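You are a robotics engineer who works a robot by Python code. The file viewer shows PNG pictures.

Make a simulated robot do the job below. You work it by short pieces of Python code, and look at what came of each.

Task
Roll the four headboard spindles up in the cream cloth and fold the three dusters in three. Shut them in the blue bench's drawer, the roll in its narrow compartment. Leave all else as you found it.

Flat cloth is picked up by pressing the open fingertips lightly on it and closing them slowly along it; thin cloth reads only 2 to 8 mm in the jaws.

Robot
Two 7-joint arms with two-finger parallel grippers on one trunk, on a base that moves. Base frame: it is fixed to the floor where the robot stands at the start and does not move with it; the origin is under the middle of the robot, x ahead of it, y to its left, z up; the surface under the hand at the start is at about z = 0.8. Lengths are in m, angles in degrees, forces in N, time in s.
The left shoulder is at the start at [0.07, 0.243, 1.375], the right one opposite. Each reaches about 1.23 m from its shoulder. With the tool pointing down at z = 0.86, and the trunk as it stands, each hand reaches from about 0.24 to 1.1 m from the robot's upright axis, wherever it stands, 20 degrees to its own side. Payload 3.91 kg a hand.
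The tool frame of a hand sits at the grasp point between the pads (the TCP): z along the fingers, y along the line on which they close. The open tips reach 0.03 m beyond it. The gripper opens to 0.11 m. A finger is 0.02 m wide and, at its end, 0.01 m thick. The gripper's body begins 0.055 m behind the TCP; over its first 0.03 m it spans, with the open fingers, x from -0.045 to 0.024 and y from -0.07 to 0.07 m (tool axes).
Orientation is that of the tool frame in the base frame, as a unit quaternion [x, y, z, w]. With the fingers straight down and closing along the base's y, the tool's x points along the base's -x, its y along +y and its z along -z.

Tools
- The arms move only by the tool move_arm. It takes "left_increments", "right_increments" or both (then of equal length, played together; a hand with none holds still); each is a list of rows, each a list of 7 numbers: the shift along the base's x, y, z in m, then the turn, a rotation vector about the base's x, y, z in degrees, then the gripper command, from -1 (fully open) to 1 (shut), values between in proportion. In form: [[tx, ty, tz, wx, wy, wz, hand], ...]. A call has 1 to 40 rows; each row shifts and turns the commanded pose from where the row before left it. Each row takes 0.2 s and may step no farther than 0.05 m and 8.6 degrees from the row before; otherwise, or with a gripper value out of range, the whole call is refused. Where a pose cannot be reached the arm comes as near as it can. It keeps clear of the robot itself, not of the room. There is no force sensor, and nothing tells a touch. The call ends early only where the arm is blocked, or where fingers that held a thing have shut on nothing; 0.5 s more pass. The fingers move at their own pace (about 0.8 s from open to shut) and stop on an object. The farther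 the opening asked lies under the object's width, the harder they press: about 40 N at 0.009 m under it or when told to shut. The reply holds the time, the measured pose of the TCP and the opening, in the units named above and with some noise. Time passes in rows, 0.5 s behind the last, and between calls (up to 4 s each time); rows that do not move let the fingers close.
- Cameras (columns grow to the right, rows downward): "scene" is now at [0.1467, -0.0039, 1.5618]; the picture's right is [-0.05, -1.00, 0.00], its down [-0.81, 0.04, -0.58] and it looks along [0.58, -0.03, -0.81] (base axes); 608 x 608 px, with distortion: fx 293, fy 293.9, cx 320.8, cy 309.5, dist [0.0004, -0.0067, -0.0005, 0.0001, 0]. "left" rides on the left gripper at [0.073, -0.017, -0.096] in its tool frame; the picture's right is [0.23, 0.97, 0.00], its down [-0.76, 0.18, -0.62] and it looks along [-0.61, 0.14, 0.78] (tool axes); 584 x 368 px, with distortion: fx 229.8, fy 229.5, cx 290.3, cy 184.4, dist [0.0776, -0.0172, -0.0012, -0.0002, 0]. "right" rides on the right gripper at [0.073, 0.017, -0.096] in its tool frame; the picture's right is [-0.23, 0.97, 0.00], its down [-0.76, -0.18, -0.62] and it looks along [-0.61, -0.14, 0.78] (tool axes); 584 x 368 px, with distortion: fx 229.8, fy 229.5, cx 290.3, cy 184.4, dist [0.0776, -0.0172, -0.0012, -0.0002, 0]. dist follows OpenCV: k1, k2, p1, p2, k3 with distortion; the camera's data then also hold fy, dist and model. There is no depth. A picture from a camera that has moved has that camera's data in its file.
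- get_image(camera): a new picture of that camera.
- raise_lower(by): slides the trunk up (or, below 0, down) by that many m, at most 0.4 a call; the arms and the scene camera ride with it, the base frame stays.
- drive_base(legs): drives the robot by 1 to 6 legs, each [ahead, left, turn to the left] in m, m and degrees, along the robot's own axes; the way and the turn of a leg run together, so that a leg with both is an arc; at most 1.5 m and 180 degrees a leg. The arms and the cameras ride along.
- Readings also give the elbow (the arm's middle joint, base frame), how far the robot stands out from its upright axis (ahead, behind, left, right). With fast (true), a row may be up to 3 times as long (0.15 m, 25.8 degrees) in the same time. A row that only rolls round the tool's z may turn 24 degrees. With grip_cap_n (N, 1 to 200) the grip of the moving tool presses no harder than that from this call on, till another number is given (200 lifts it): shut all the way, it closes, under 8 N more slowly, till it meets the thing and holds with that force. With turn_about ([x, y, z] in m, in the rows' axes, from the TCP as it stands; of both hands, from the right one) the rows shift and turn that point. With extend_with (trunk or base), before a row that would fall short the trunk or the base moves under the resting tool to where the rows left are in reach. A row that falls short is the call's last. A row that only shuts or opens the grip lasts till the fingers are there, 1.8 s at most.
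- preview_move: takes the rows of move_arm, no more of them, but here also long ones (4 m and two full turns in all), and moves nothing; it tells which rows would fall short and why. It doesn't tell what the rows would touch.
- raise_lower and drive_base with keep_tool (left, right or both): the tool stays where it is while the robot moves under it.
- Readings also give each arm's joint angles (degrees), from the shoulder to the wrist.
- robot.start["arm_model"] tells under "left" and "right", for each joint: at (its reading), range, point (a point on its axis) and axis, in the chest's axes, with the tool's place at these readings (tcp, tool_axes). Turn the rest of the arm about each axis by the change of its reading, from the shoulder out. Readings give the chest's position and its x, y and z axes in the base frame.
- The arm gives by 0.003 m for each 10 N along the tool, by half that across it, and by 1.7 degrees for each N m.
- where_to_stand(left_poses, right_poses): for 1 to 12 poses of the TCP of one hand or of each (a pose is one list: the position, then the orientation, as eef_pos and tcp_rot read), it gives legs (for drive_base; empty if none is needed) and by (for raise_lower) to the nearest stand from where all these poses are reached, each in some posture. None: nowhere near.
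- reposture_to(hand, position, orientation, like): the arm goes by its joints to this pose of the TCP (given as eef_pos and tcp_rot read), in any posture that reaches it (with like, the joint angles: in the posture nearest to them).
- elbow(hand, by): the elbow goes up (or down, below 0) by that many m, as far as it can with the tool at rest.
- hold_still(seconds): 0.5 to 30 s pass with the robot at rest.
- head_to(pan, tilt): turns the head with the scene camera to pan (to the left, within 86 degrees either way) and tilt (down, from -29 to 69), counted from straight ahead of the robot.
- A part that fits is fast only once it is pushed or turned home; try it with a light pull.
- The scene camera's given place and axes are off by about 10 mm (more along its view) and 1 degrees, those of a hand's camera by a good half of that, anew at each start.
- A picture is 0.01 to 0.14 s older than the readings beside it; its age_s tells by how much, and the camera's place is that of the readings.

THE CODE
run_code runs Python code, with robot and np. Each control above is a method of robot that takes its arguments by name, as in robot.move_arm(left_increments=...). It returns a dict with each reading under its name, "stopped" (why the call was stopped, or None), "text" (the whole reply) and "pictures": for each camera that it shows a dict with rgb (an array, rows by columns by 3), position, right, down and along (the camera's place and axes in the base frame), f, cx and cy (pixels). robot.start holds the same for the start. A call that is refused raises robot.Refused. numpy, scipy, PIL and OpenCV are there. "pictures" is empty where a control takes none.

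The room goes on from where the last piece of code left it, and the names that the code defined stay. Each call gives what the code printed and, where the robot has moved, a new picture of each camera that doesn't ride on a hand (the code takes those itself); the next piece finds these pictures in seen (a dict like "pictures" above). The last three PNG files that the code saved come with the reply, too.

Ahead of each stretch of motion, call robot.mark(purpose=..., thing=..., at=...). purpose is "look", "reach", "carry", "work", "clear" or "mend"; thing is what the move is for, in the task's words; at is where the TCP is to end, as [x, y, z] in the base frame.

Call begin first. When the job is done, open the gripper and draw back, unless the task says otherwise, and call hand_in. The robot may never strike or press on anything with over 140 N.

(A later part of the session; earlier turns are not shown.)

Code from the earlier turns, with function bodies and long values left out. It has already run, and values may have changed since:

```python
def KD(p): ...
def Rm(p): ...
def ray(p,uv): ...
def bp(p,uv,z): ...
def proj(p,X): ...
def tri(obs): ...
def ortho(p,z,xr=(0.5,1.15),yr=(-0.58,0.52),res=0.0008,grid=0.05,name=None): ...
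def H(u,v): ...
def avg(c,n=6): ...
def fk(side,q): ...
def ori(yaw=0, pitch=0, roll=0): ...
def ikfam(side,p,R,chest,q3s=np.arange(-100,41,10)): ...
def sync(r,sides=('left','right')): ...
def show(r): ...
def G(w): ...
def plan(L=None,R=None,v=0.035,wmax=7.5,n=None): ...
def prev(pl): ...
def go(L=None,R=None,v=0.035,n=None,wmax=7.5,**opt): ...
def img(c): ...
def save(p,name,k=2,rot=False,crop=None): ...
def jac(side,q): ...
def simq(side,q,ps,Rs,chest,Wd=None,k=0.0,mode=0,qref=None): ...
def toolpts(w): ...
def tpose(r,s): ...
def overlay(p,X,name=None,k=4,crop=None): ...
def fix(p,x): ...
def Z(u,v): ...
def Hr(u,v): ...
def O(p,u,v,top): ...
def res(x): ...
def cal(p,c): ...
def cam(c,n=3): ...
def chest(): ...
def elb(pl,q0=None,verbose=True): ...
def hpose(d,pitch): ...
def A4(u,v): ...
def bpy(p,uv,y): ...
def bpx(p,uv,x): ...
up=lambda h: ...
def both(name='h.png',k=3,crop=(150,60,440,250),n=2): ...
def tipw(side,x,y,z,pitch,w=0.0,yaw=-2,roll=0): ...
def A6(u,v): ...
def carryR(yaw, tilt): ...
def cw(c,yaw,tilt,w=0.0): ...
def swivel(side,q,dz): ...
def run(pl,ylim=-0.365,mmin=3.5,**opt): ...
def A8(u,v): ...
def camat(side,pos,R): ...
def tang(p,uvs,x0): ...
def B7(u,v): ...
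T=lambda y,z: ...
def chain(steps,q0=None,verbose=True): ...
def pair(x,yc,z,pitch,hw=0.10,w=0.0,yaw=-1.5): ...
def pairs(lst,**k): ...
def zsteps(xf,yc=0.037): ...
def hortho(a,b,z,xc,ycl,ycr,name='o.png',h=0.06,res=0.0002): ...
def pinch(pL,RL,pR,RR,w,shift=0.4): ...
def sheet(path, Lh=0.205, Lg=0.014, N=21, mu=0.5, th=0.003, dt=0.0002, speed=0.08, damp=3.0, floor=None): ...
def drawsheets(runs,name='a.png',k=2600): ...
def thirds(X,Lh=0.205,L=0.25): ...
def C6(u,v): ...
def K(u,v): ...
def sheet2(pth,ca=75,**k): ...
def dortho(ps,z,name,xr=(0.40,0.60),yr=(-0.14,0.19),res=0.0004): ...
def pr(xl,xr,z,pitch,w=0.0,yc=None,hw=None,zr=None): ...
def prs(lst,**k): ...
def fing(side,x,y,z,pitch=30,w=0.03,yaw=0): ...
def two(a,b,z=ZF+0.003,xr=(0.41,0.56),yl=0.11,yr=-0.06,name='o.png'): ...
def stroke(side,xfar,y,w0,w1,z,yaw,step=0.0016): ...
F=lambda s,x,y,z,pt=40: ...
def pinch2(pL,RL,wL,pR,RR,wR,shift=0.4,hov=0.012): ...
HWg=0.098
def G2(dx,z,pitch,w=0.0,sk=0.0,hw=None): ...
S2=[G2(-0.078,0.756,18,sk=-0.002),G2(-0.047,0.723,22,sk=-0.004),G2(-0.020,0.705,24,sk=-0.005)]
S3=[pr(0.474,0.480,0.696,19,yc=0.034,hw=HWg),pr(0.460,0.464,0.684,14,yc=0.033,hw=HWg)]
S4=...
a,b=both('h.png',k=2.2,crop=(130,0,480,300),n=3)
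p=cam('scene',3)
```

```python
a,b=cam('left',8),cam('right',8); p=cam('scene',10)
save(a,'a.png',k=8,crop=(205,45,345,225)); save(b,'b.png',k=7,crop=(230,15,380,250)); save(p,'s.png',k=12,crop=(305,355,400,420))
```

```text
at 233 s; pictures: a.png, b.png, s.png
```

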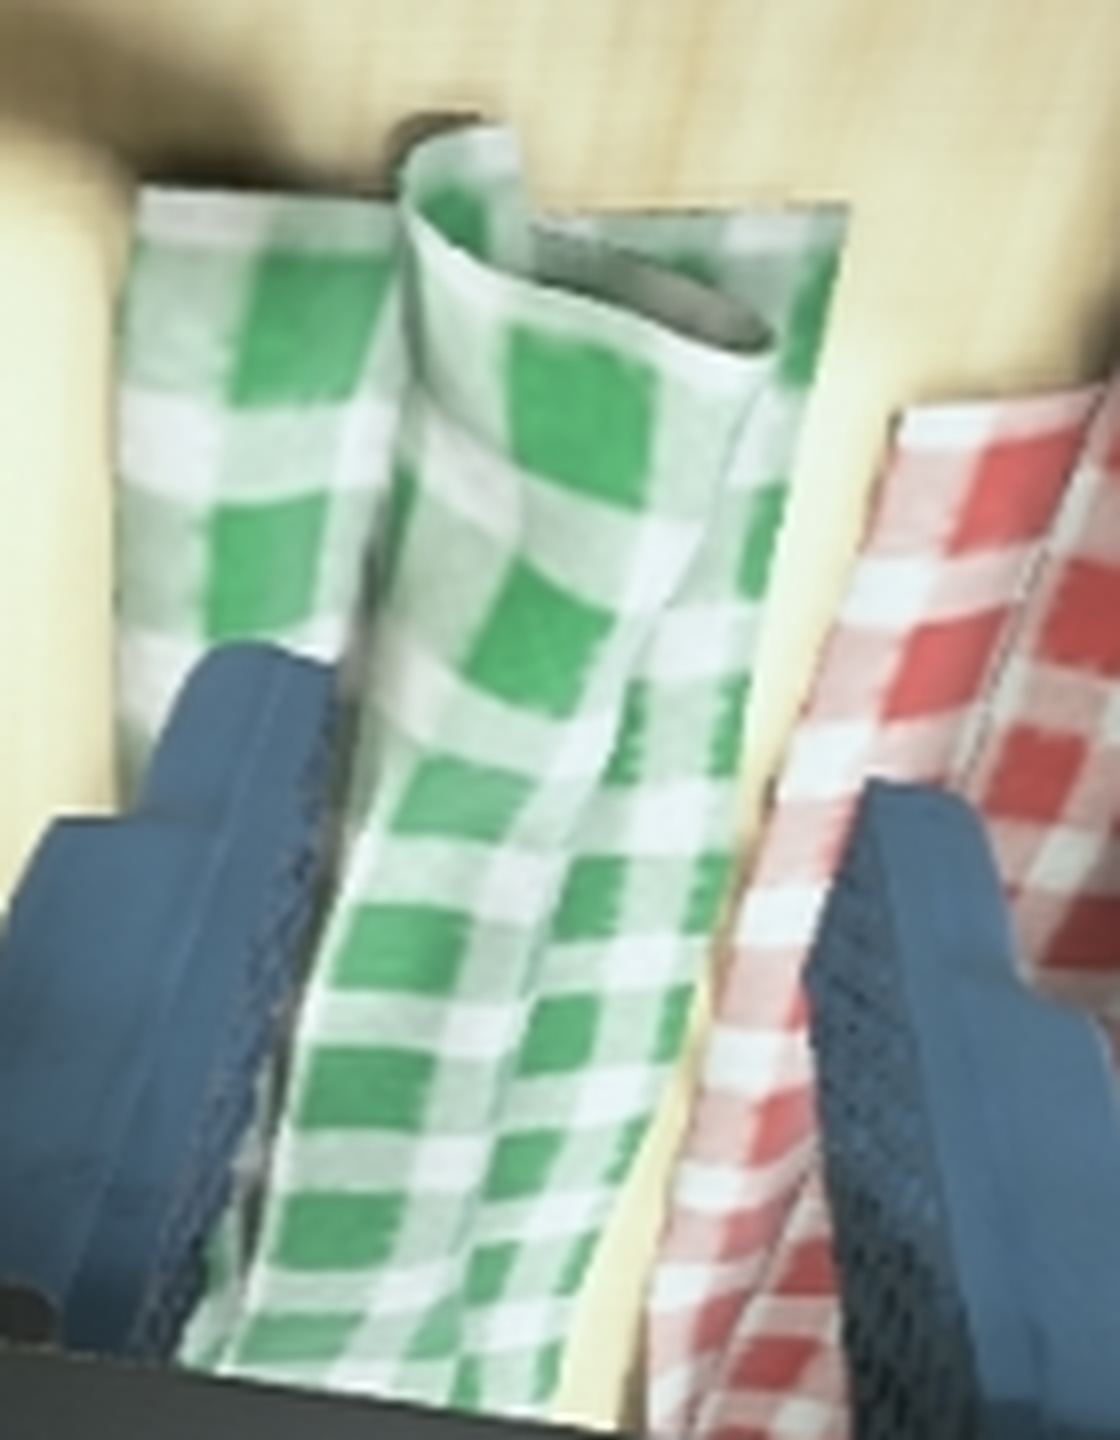

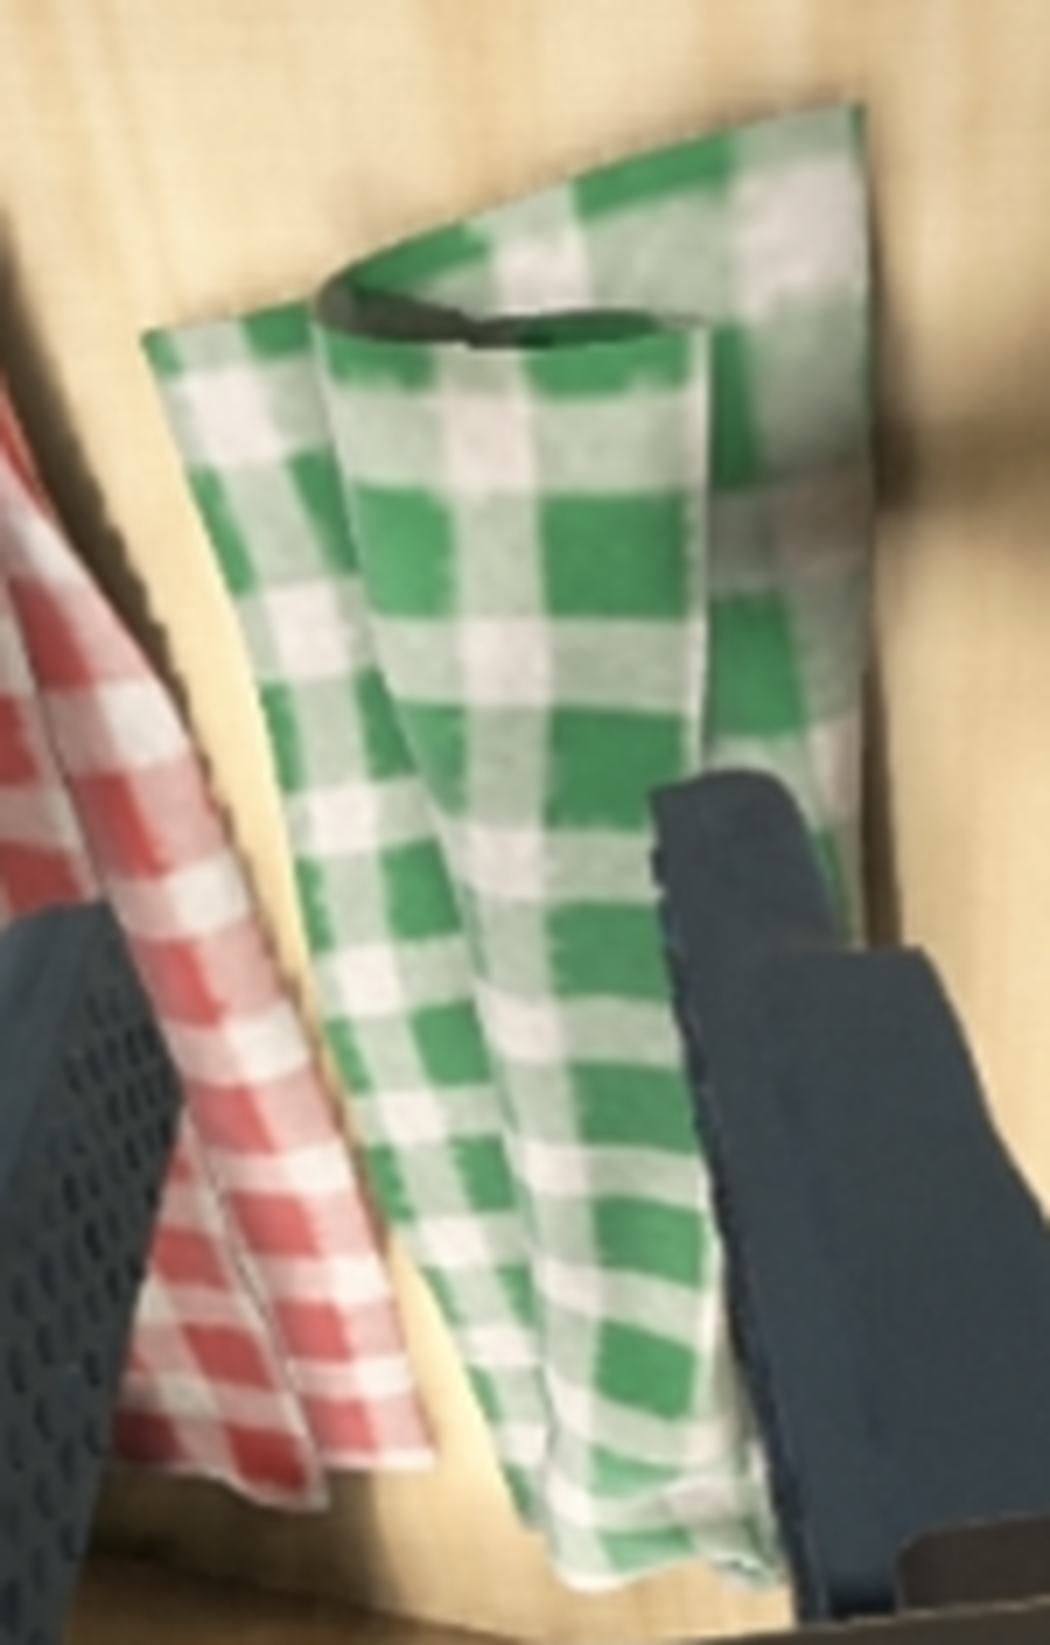

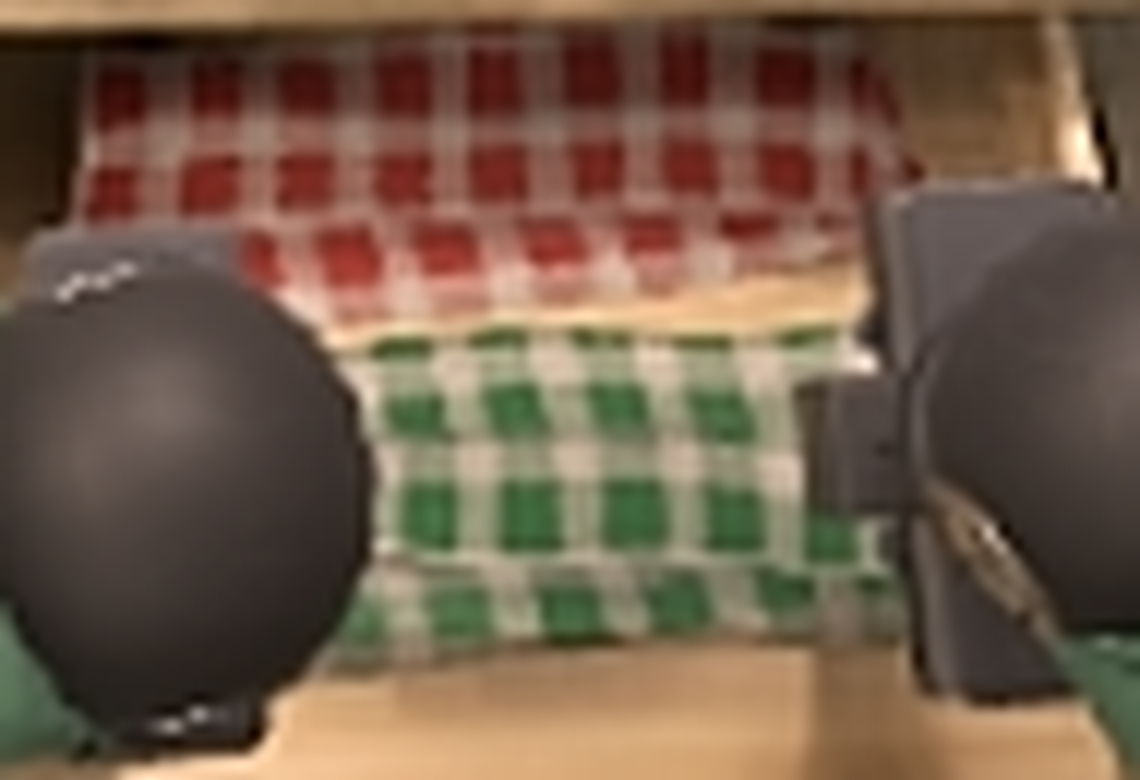

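```python
def P2(xl,xr,z,pitch,w,yl,yr,zr=None,yaw=0): return tipw('left',xl,yl,z,pitch,w,yaw),tipw('right',xr,yr,z if zr is None else zr,pitch,w,yaw)
def go2(S,**k): return go(L=[s[0] for s in S],R=[s[1] for s in S],**k)
yl,yr=0.122,-0.064
S=[P2(0.482,0.482,0.715,6,0.032,yl,yr),P2(0.489,0.489,0.690,3,0.032,yl,yr),P2(0.489,0.489,0.678,3,0.032,yl,yr,zr=0.6775)]
robot.mark(purpose='mend',thing='green duster',at=S[-1][0][0].tolist())
r=go2(S,v=[0.03,0.015,0.008])
a,b=both('h.png',k=3,crop=(170,40,440,250),n=3)
two(a,b,z=0.676,xr=(0.39,0.55),yl=0.12,yr=-0.055)
```

```text
left elbow y min/max 0.568 0.603 zmin 0.990 end q [ 22.  24. -72.  97.  26. -82. -23.] margin [ 86.  47.  73.  33. 137.  29. 149.]
right elbow y min/max -0.310 -0.281 zmin 0.945 end q [ -8.  21. -24. 104.  14. -86. -63.] margin [ 51.  44. 123.  26. 149.  28. 109.]
t 235.1 stopped None base [0.0028, 0.1404, 0.2] chest [0.0073, 0.1402, 1.4551]
  left [0.4875 0.1213 0.7079] err mm [ 0.1 -0.7 -0.1] deg [-0.4  0.2 -0. ] w 0.0321 elbow [0.268, 0.571, 0.987] q [21.6, 23.9, -71.5, 98.7, 25.5, -82.2, -22.3]
  right [ 0.4872 -0.0639  0.7078] err mm [-0.2  0.1  0.3] deg [-0.2 -0.1  0.2] w 0.0313 elbow [0.027, -0.285, 0.948] q [-8.8, 21.5, -23.9, 105.9, 13.8, -85.8, -62.4]
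at 235 s; pictures: scene, h.png, o.png
```

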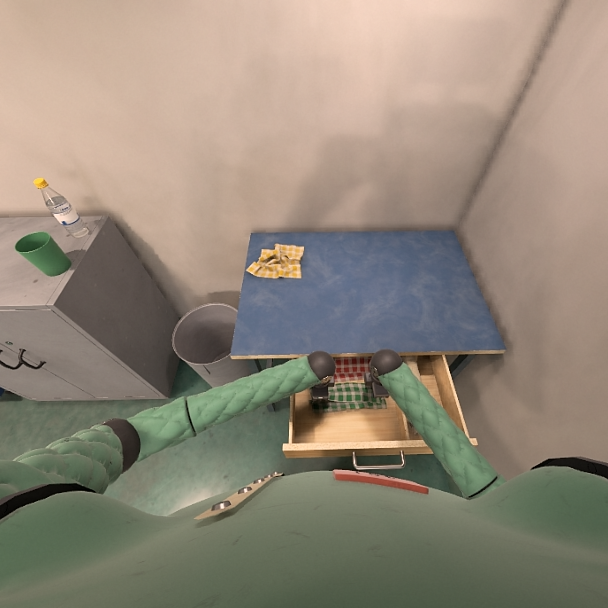

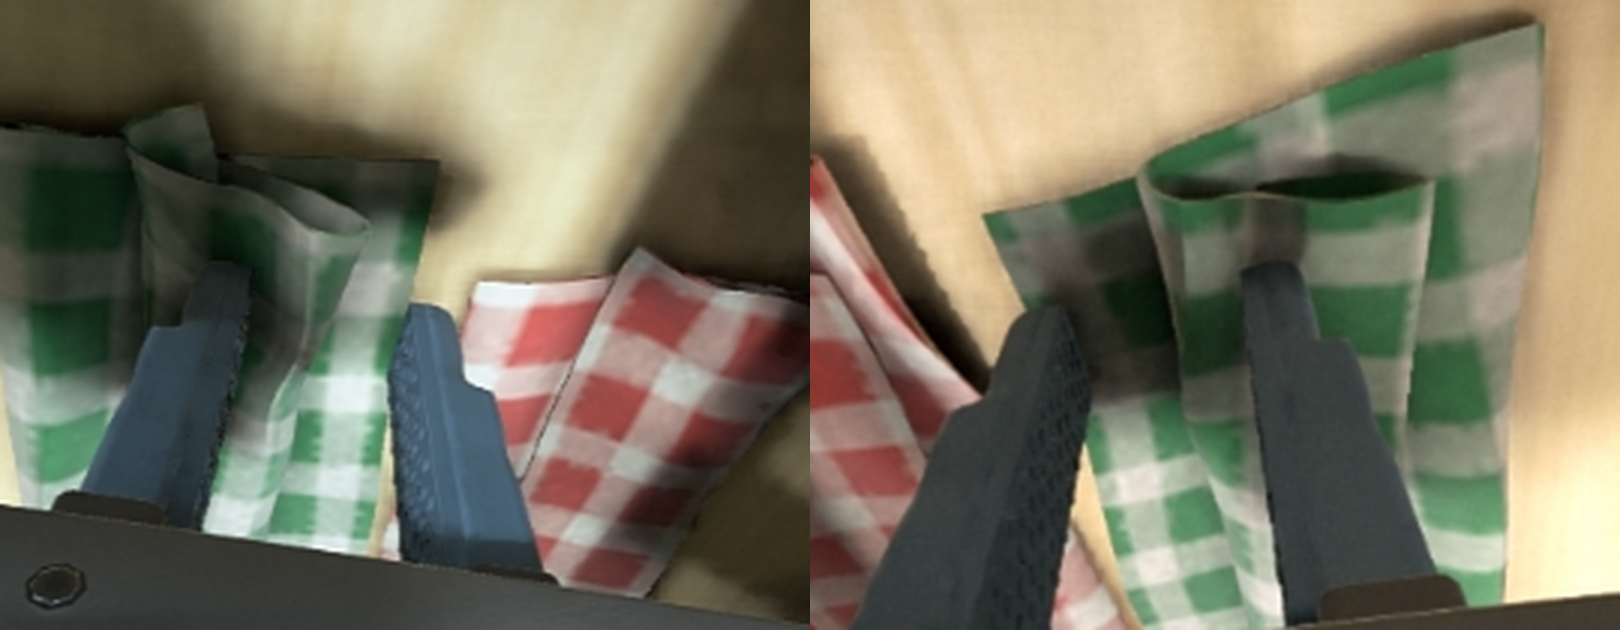

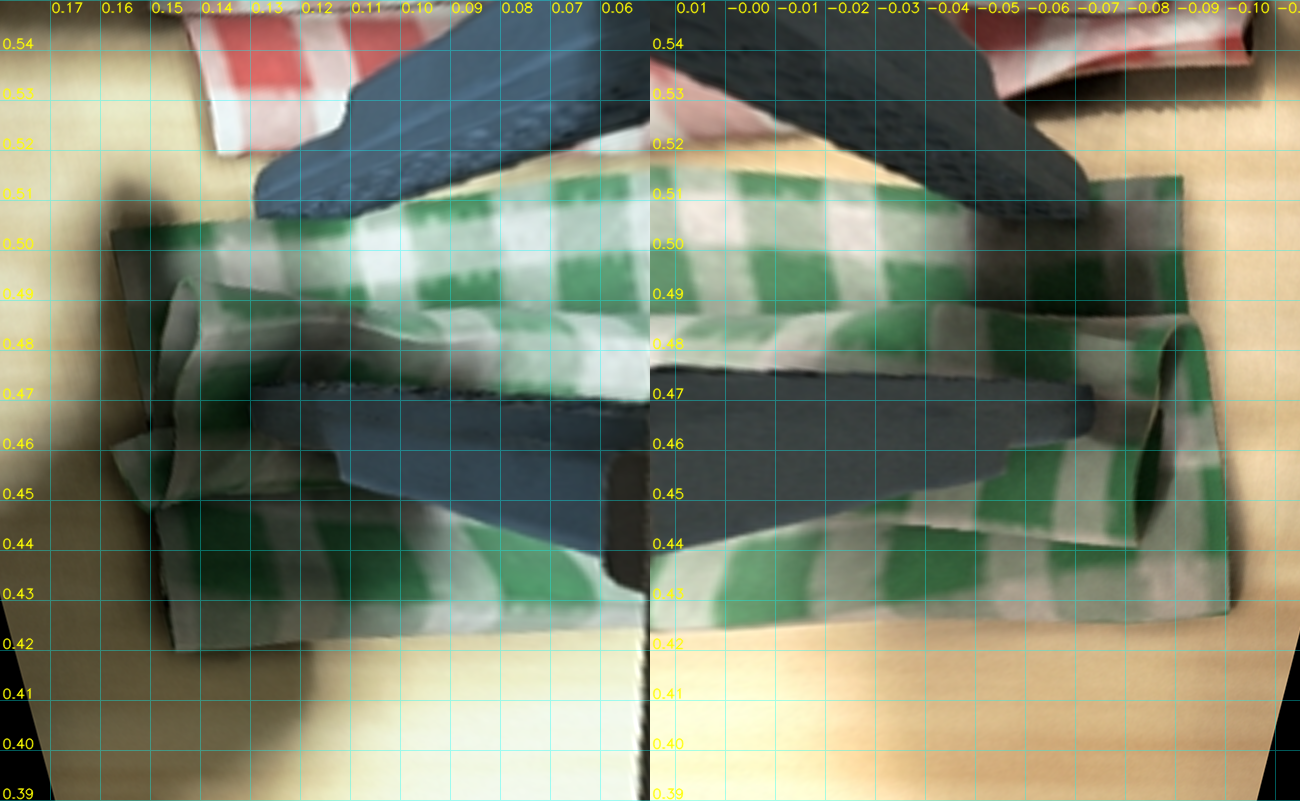

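```python
S=[P2(0.488,0.488,0.6712,3,0.031,yl,yr,zr=0.6709),P2(0.474,0.474,0.6708,3,0.004,yl,yr,zr=0.6704),P2(0.473,0.473,0.6708,3,0.0,yl,yr,zr=0.6704)]
robot.mark(purpose='mend',thing='green duster',at=S[-1][0][0].tolist())
r=go2(S,n=[2,6,1],grip_cap_n=30)
a,b=both('h.png',k=3,crop=(170,40,440,250),n=3)
p=cam('scene',4); save(p,'s.png',k=10,crop=(305,355,400,420))
```

```text
left elbow y min/max 0.566 0.570 zmin 0.986 end q [ 21.  24. -72.  98.  25. -82. -22.] margin [ 87.  47.  75.  46. 138.  33. 149.]
right elbow y min/max -0.285 -0.282 zmin 0.946 end q [-10.  21. -24. 105.  14. -85. -62.] margin [ 56.  44. 123.  39. 150.  30. 109.]
t 237.2 stopped None base [0.0028, 0.1404, 0.2] chest [0.0063, 0.1404, 1.4553]
  left [0.4723 0.1209 0.7028] err mm [ 0.9 -1.1  2. ] deg [-0.3 -0.1 -0. ] w 0.0024 elbow [0.259, 0.573, 0.985] q [20.7, 24.1, -72.0, 99.3, 24.2, -81.9, -21.5]
  right [ 0.4723 -0.0629  0.7026] err mm [0.9 1.1 2.2] deg [-0.3  0.2  0.3] w 0.0022 elbow [0.016, -0.288, 0.95] q [-10.0, 21.8, -24.3, 106.4, 13.6, -85.2, -62.0]
at 237 s; pictures: scene, h.png, s.png
```

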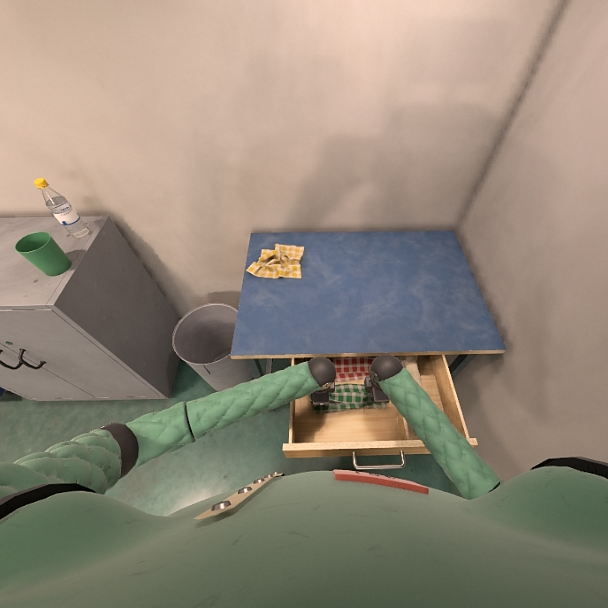

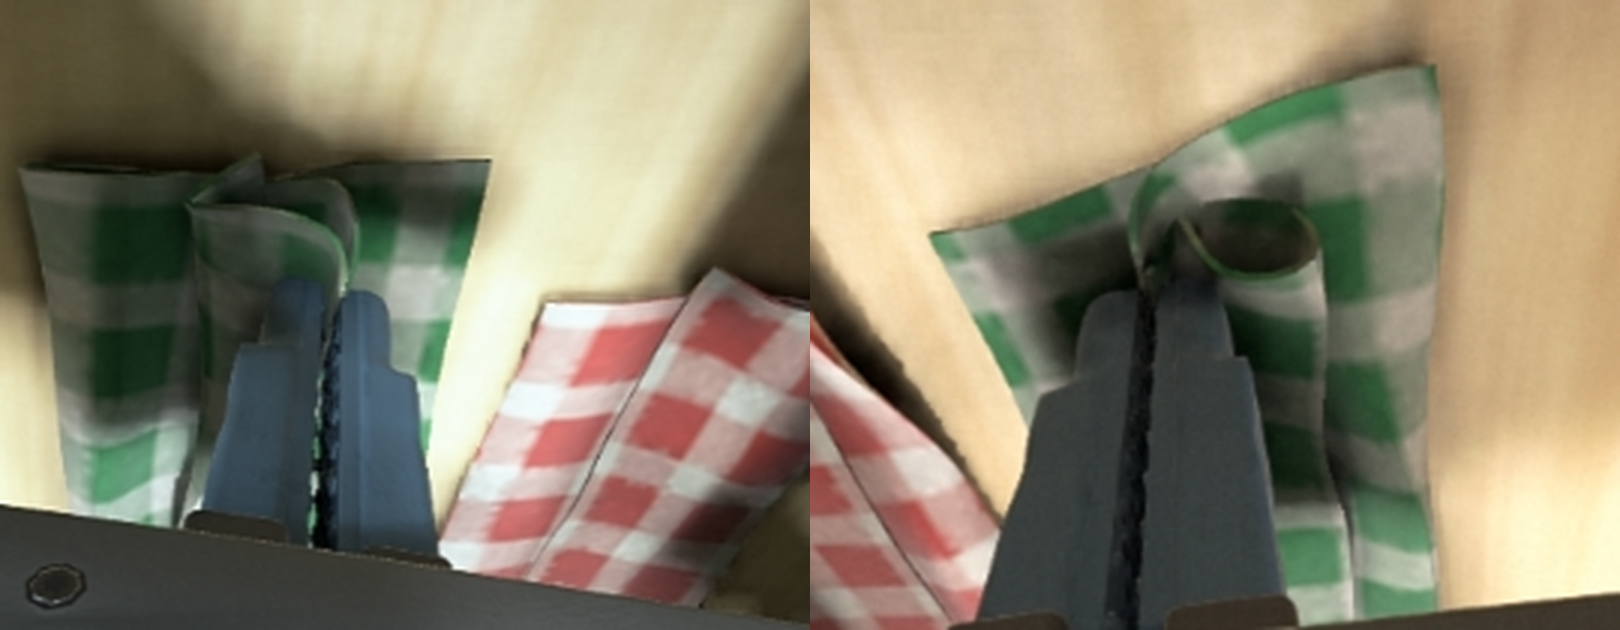

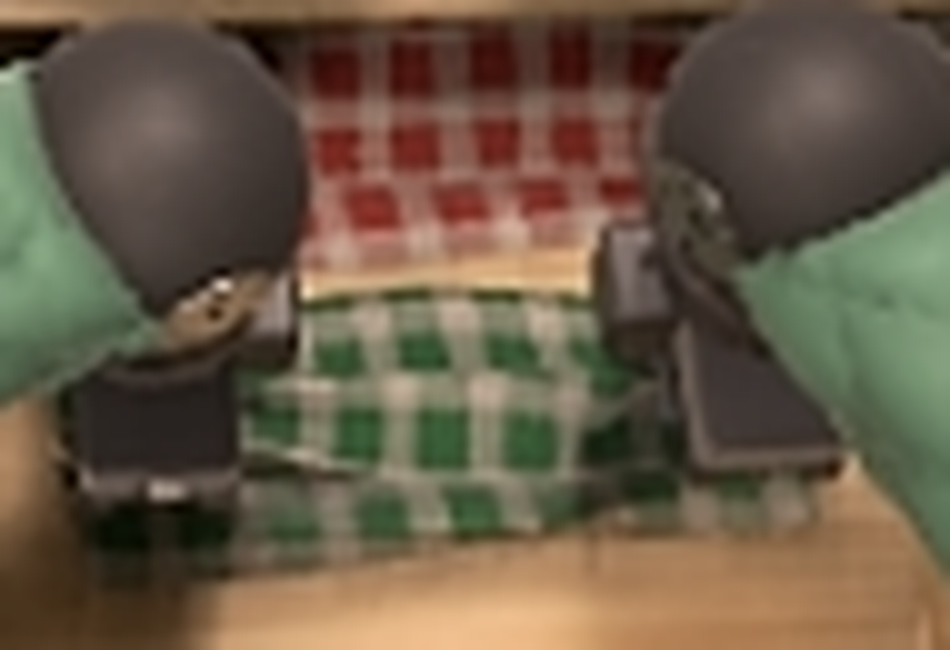

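```python
S=[P2(0.470,0.470,0.695,3,0.0,0.123,-0.065),P2(0.452,0.454,0.735,3,0.0,0.124,-0.066),P2(0.436,0.440,0.757,3,0.0,0.124,-0.066)]
robot.mark(purpose='mend',thing='green duster',at=S[-1][0][0].tolist())
r=go2(S,v=0.014)
a,b=both('h.png',k=3,crop=(170,40,440,250),n=3)
p=cam('scene',4); save(p,'s.png',k=10,crop=(300,355,400,430))
two(a,b,z=0.673,xr=(0.39,0.55),yl=0.12,yr=-0.055)
```

```text
left elbow y min/max 0.573 0.594 zmin 0.988 end q [ 21.  27. -71. 111.  25. -91. -18.] margin [ 87.  47.  75.  33. 138.  24. 150.]
right elbow y min/max -0.308 -0.289 zmin 0.950 end q [-13.  24. -23. 117.  15. -93. -60.] margin [ 53.  45. 123.  27. 149.  22. 110.]
t 239.3 stopped None base [0.0028, 0.1404, 0.2] chest [0.006, 0.1403, 1.4542]
  left [0.4342 0.1236 0.787 ] err mm [-0.2 -0.4  0. ] deg [-0.3 -0.1 -0. ] w 0.0024 elbow [0.257, 0.598, 0.993] q [20.8, 27.0, -72.1, 111.9, 24.9, -90.9, -17.2]
  right [ 0.438  -0.0659  0.7877] err mm [-0.4  0.1  0.7] deg [-0.3  0.3  0.3] w 0.0022 elbow [-0.01, -0.311, 0.962] q [-13.3, 24.4, -22.7, 118.9, 14.8, -93.7, -59.7]
at 240 s; pictures: scene, h.png, s.png, o.png
```

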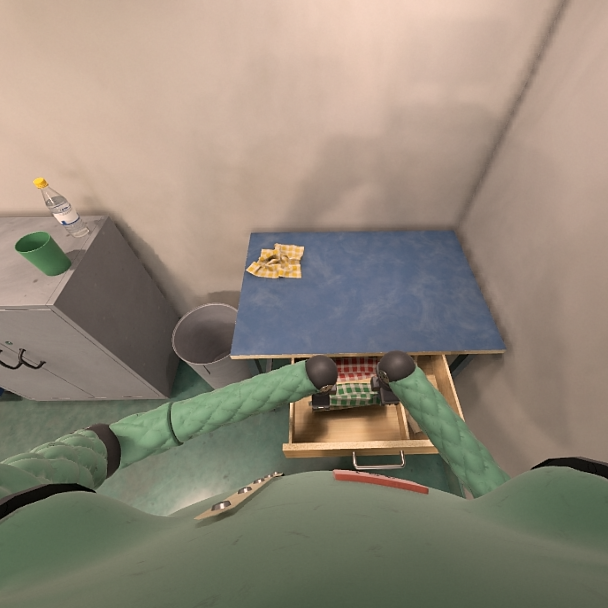

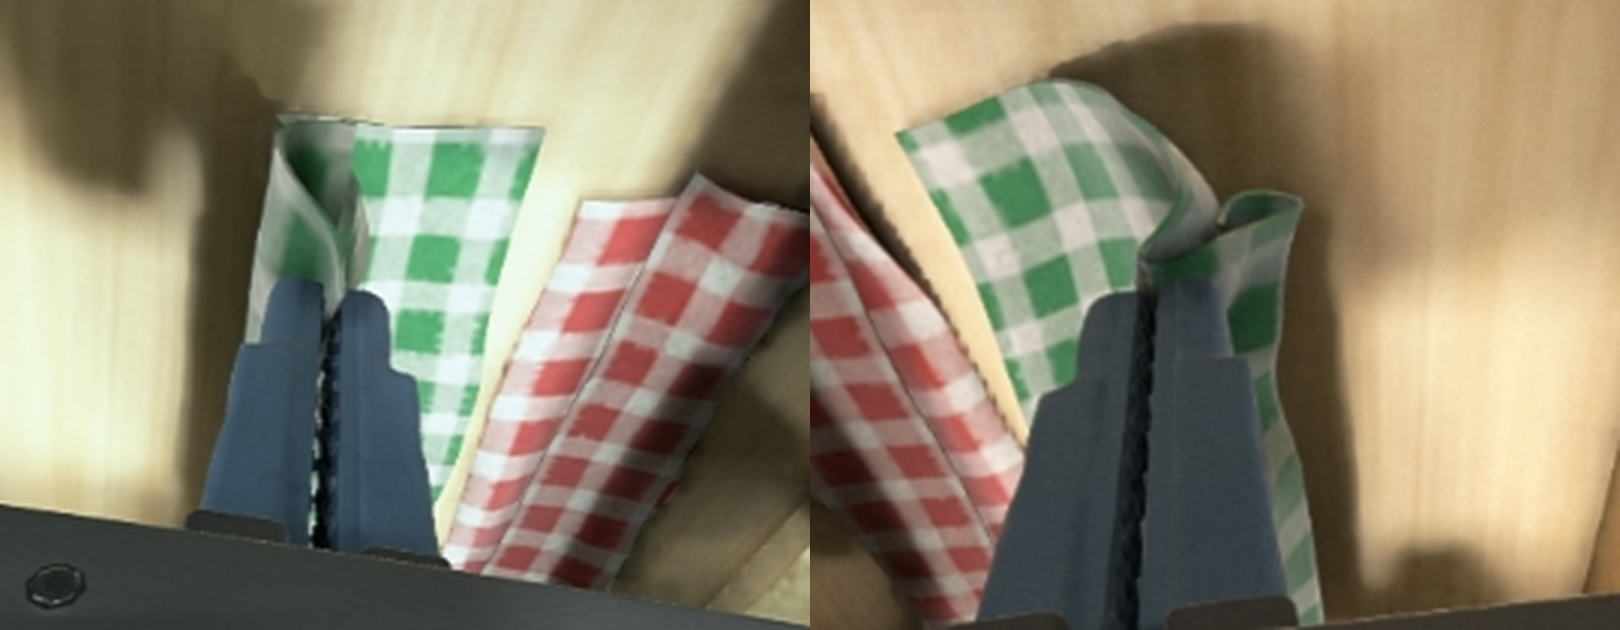

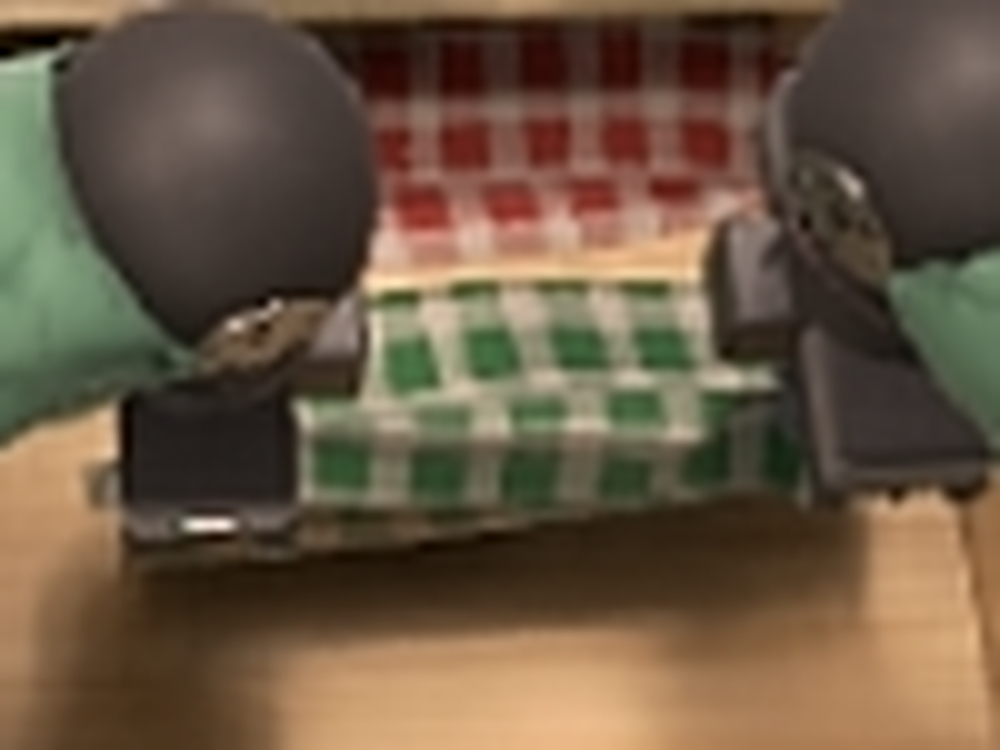

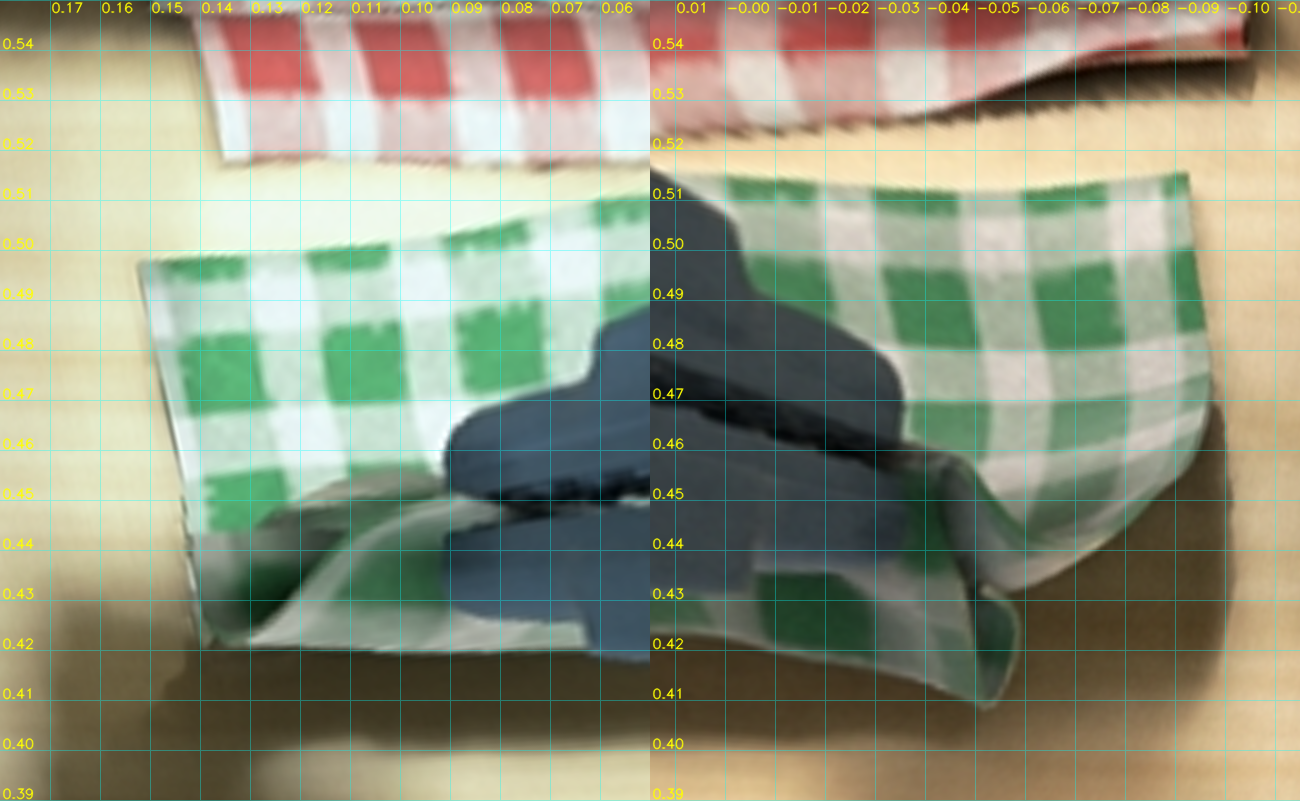

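```python
a,b=cam('left',8),cam('right',8); p=cam('scene',10)
save(a,'a.png',k=10,crop=(235,65,335,185)); save(b,'b.png',k=9,crop=(235,55,360,250)); save(p,'s.png',k=14,crop=(305,380,400,420))
```

```text
at 240 s; pictures: a.png, b.png, s.png
```

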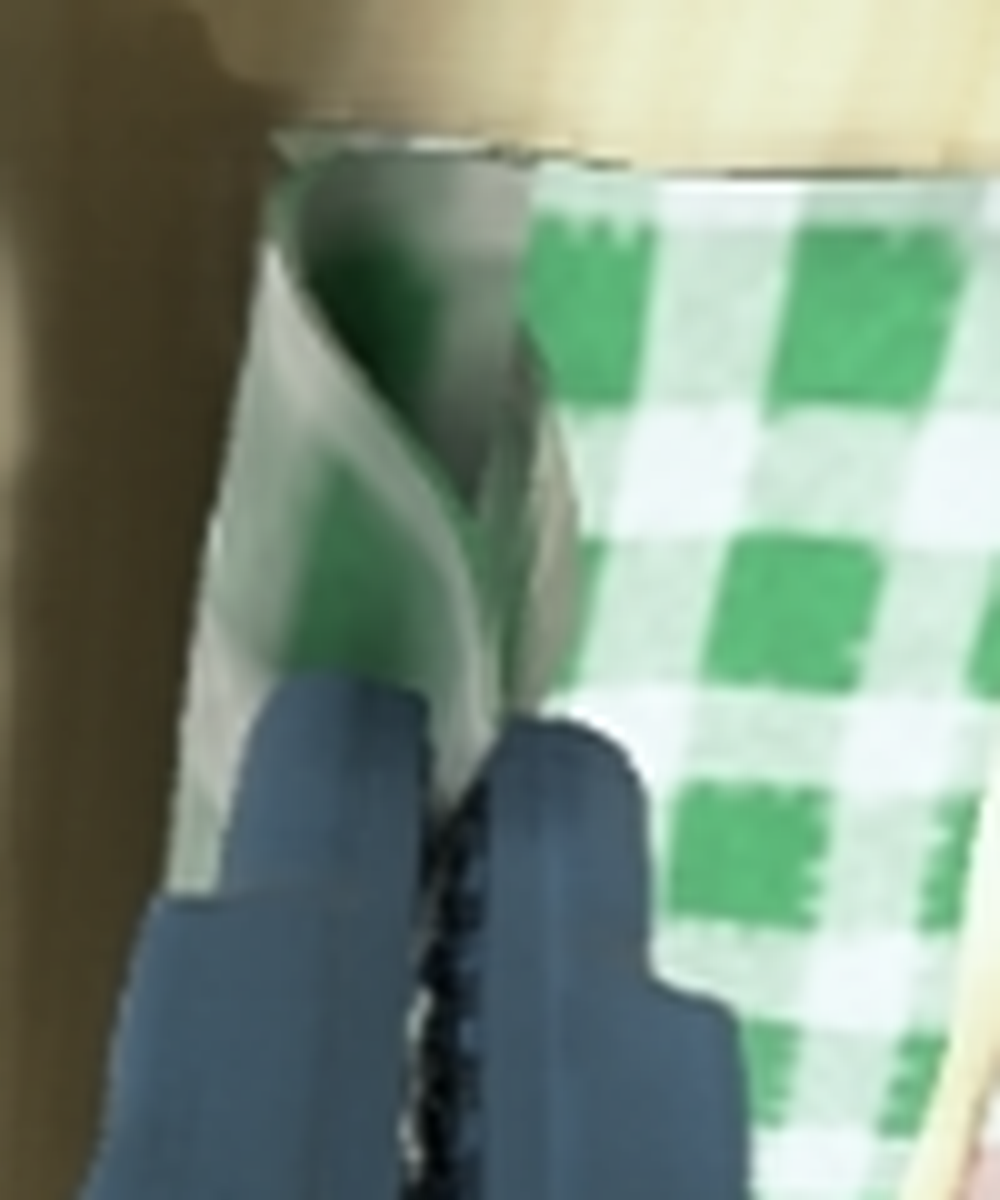

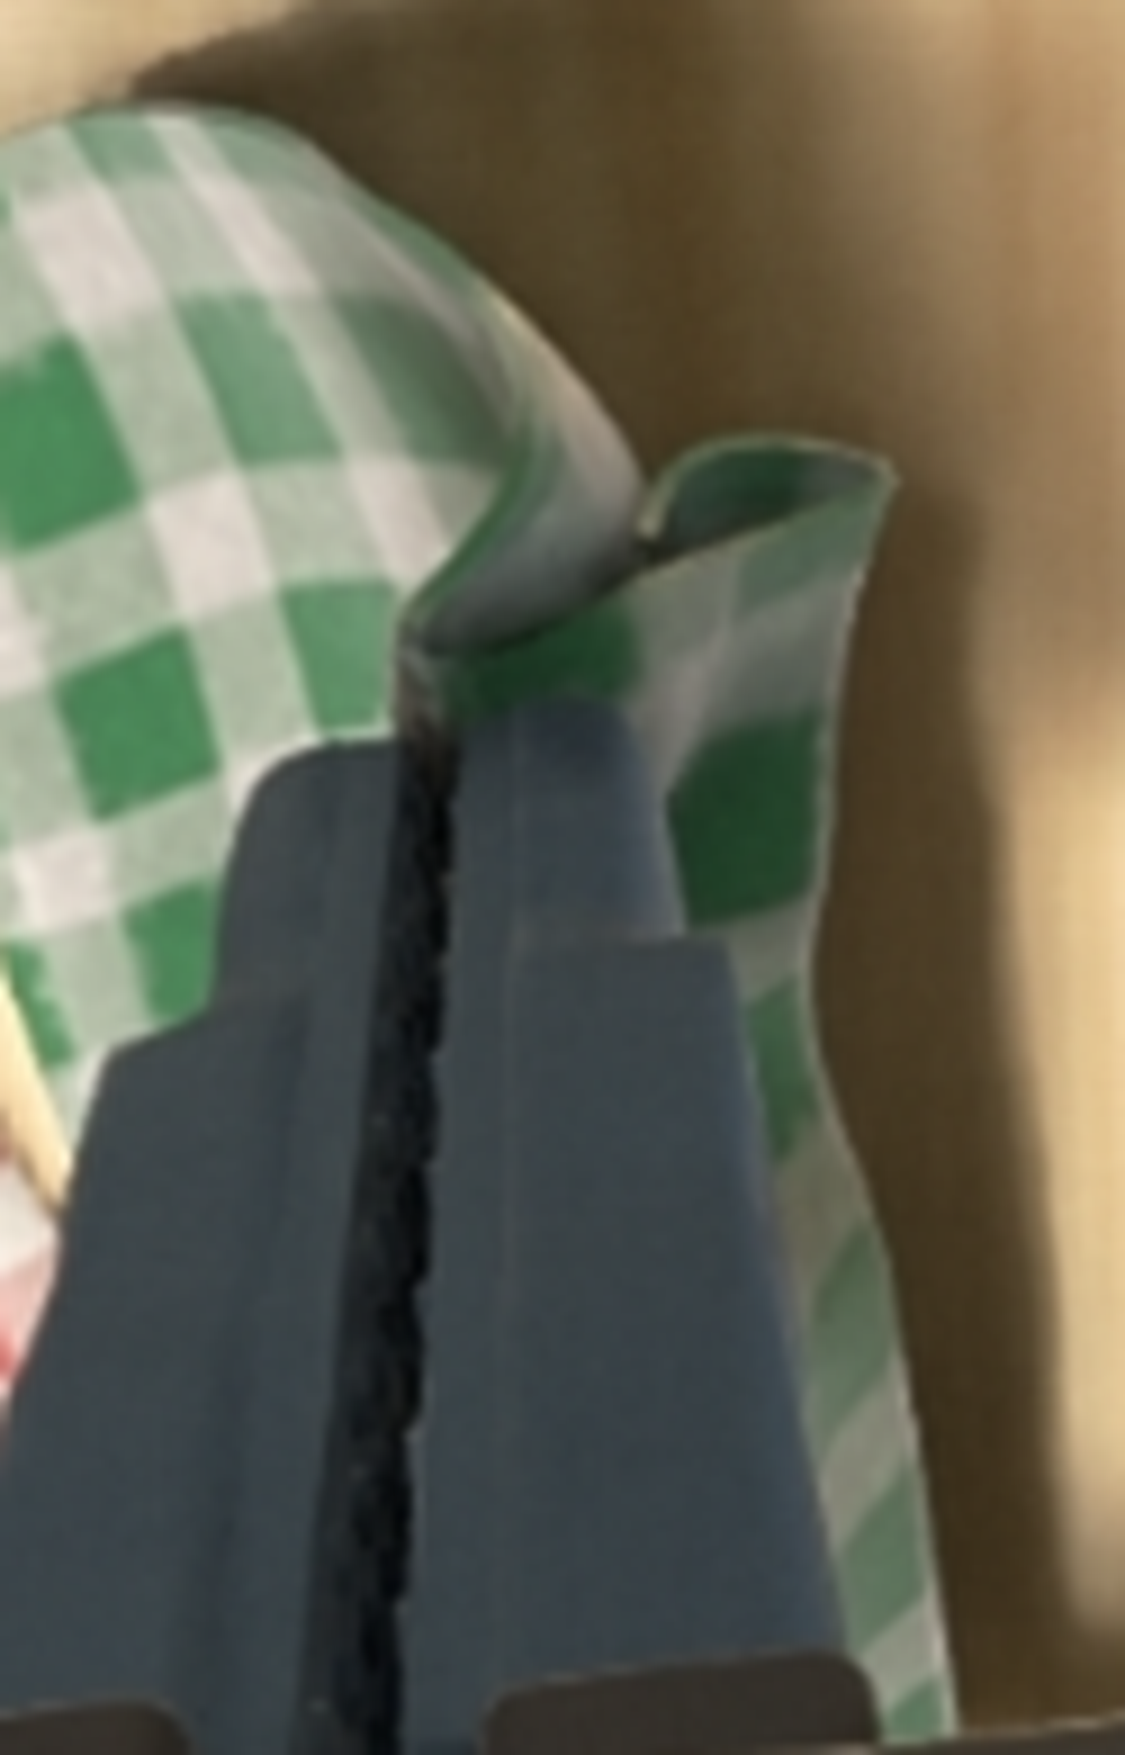

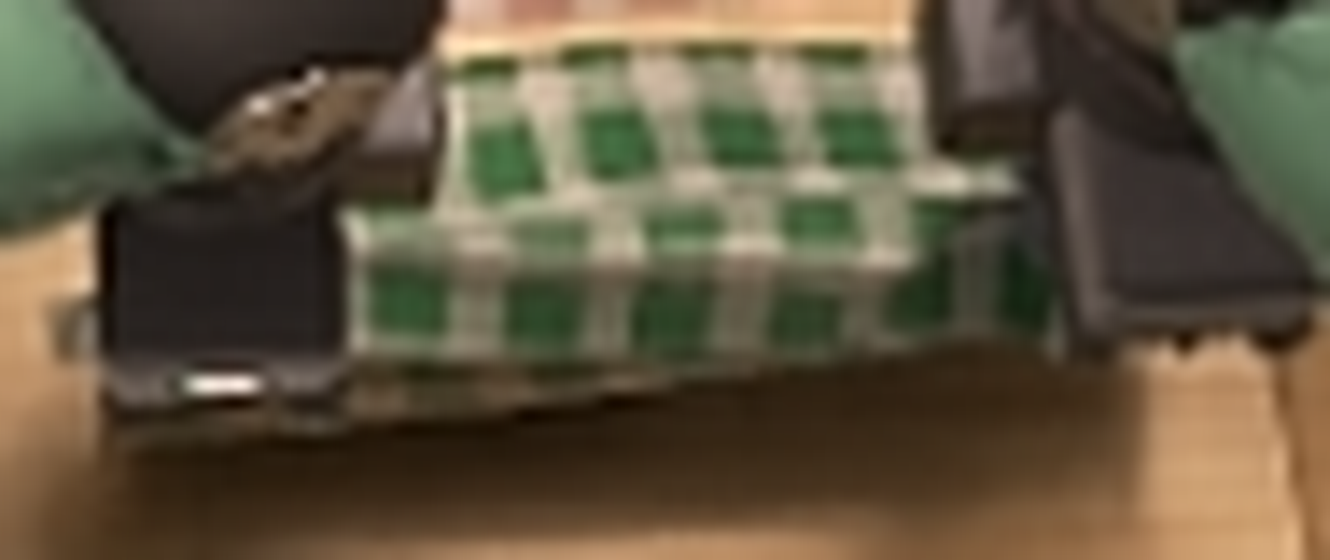

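```python
S=[P2(0.400,0.408,0.745,-5,0.0,0.124,-0.066,zr=0.741)]
robot.mark(purpose='mend',thing='green duster',at=S[-1][0][0].tolist())
r=go2(S,n=[2])
a,b=both('h.png',k=3,crop=(170,40,440,250),n=3)
p=cam('scene',4); save(p,'s.png',k=10,crop=(300,365,400,440))
two(a,b,z=0.673,xr=(0.37,0.53),yl=0.12,yr=-0.055)
```

```text
left elbow y min/max 0.592 0.594 zmin 0.990 end q [ 19.  26. -71. 110.  32. -92. -18.] margin [ 85.  49.  76.  34. 132.  23. 154.]
right elbow y min/max -0.307 -0.305 zmin 0.958 end q [-13.  24. -23. 116.  18. -99. -60.] margin [ 53.  47. 124.  27. 146.  16. 112.]
t 240.4 stopped None base [0.0027, 0.1404, 0.2] chest [0.0061, 0.1402, 1.4542]
  left [0.4022 0.1235 0.7756] err mm [-0.4 -0.5  0.7] deg [-0.2  0.1 -0.1] w 0.0024 elbow [0.244, 0.595, 0.987] q [19.2, 26.7, -71.3, 111.0, 31.4, -92.7, -18.0]
  right [ 0.4109 -0.0658  0.7714] err mm [0.3 0.2 0.5] deg [ 0.  -0.1  0.1] w 0.0022 elbow [-0.017, -0.305, 0.96] q [-13.9, 23.6, -22.4, 117.2, 17.9, -98.4, -60.0]
at 240 s; pictures: scene, h.png, s.png, o.png
```

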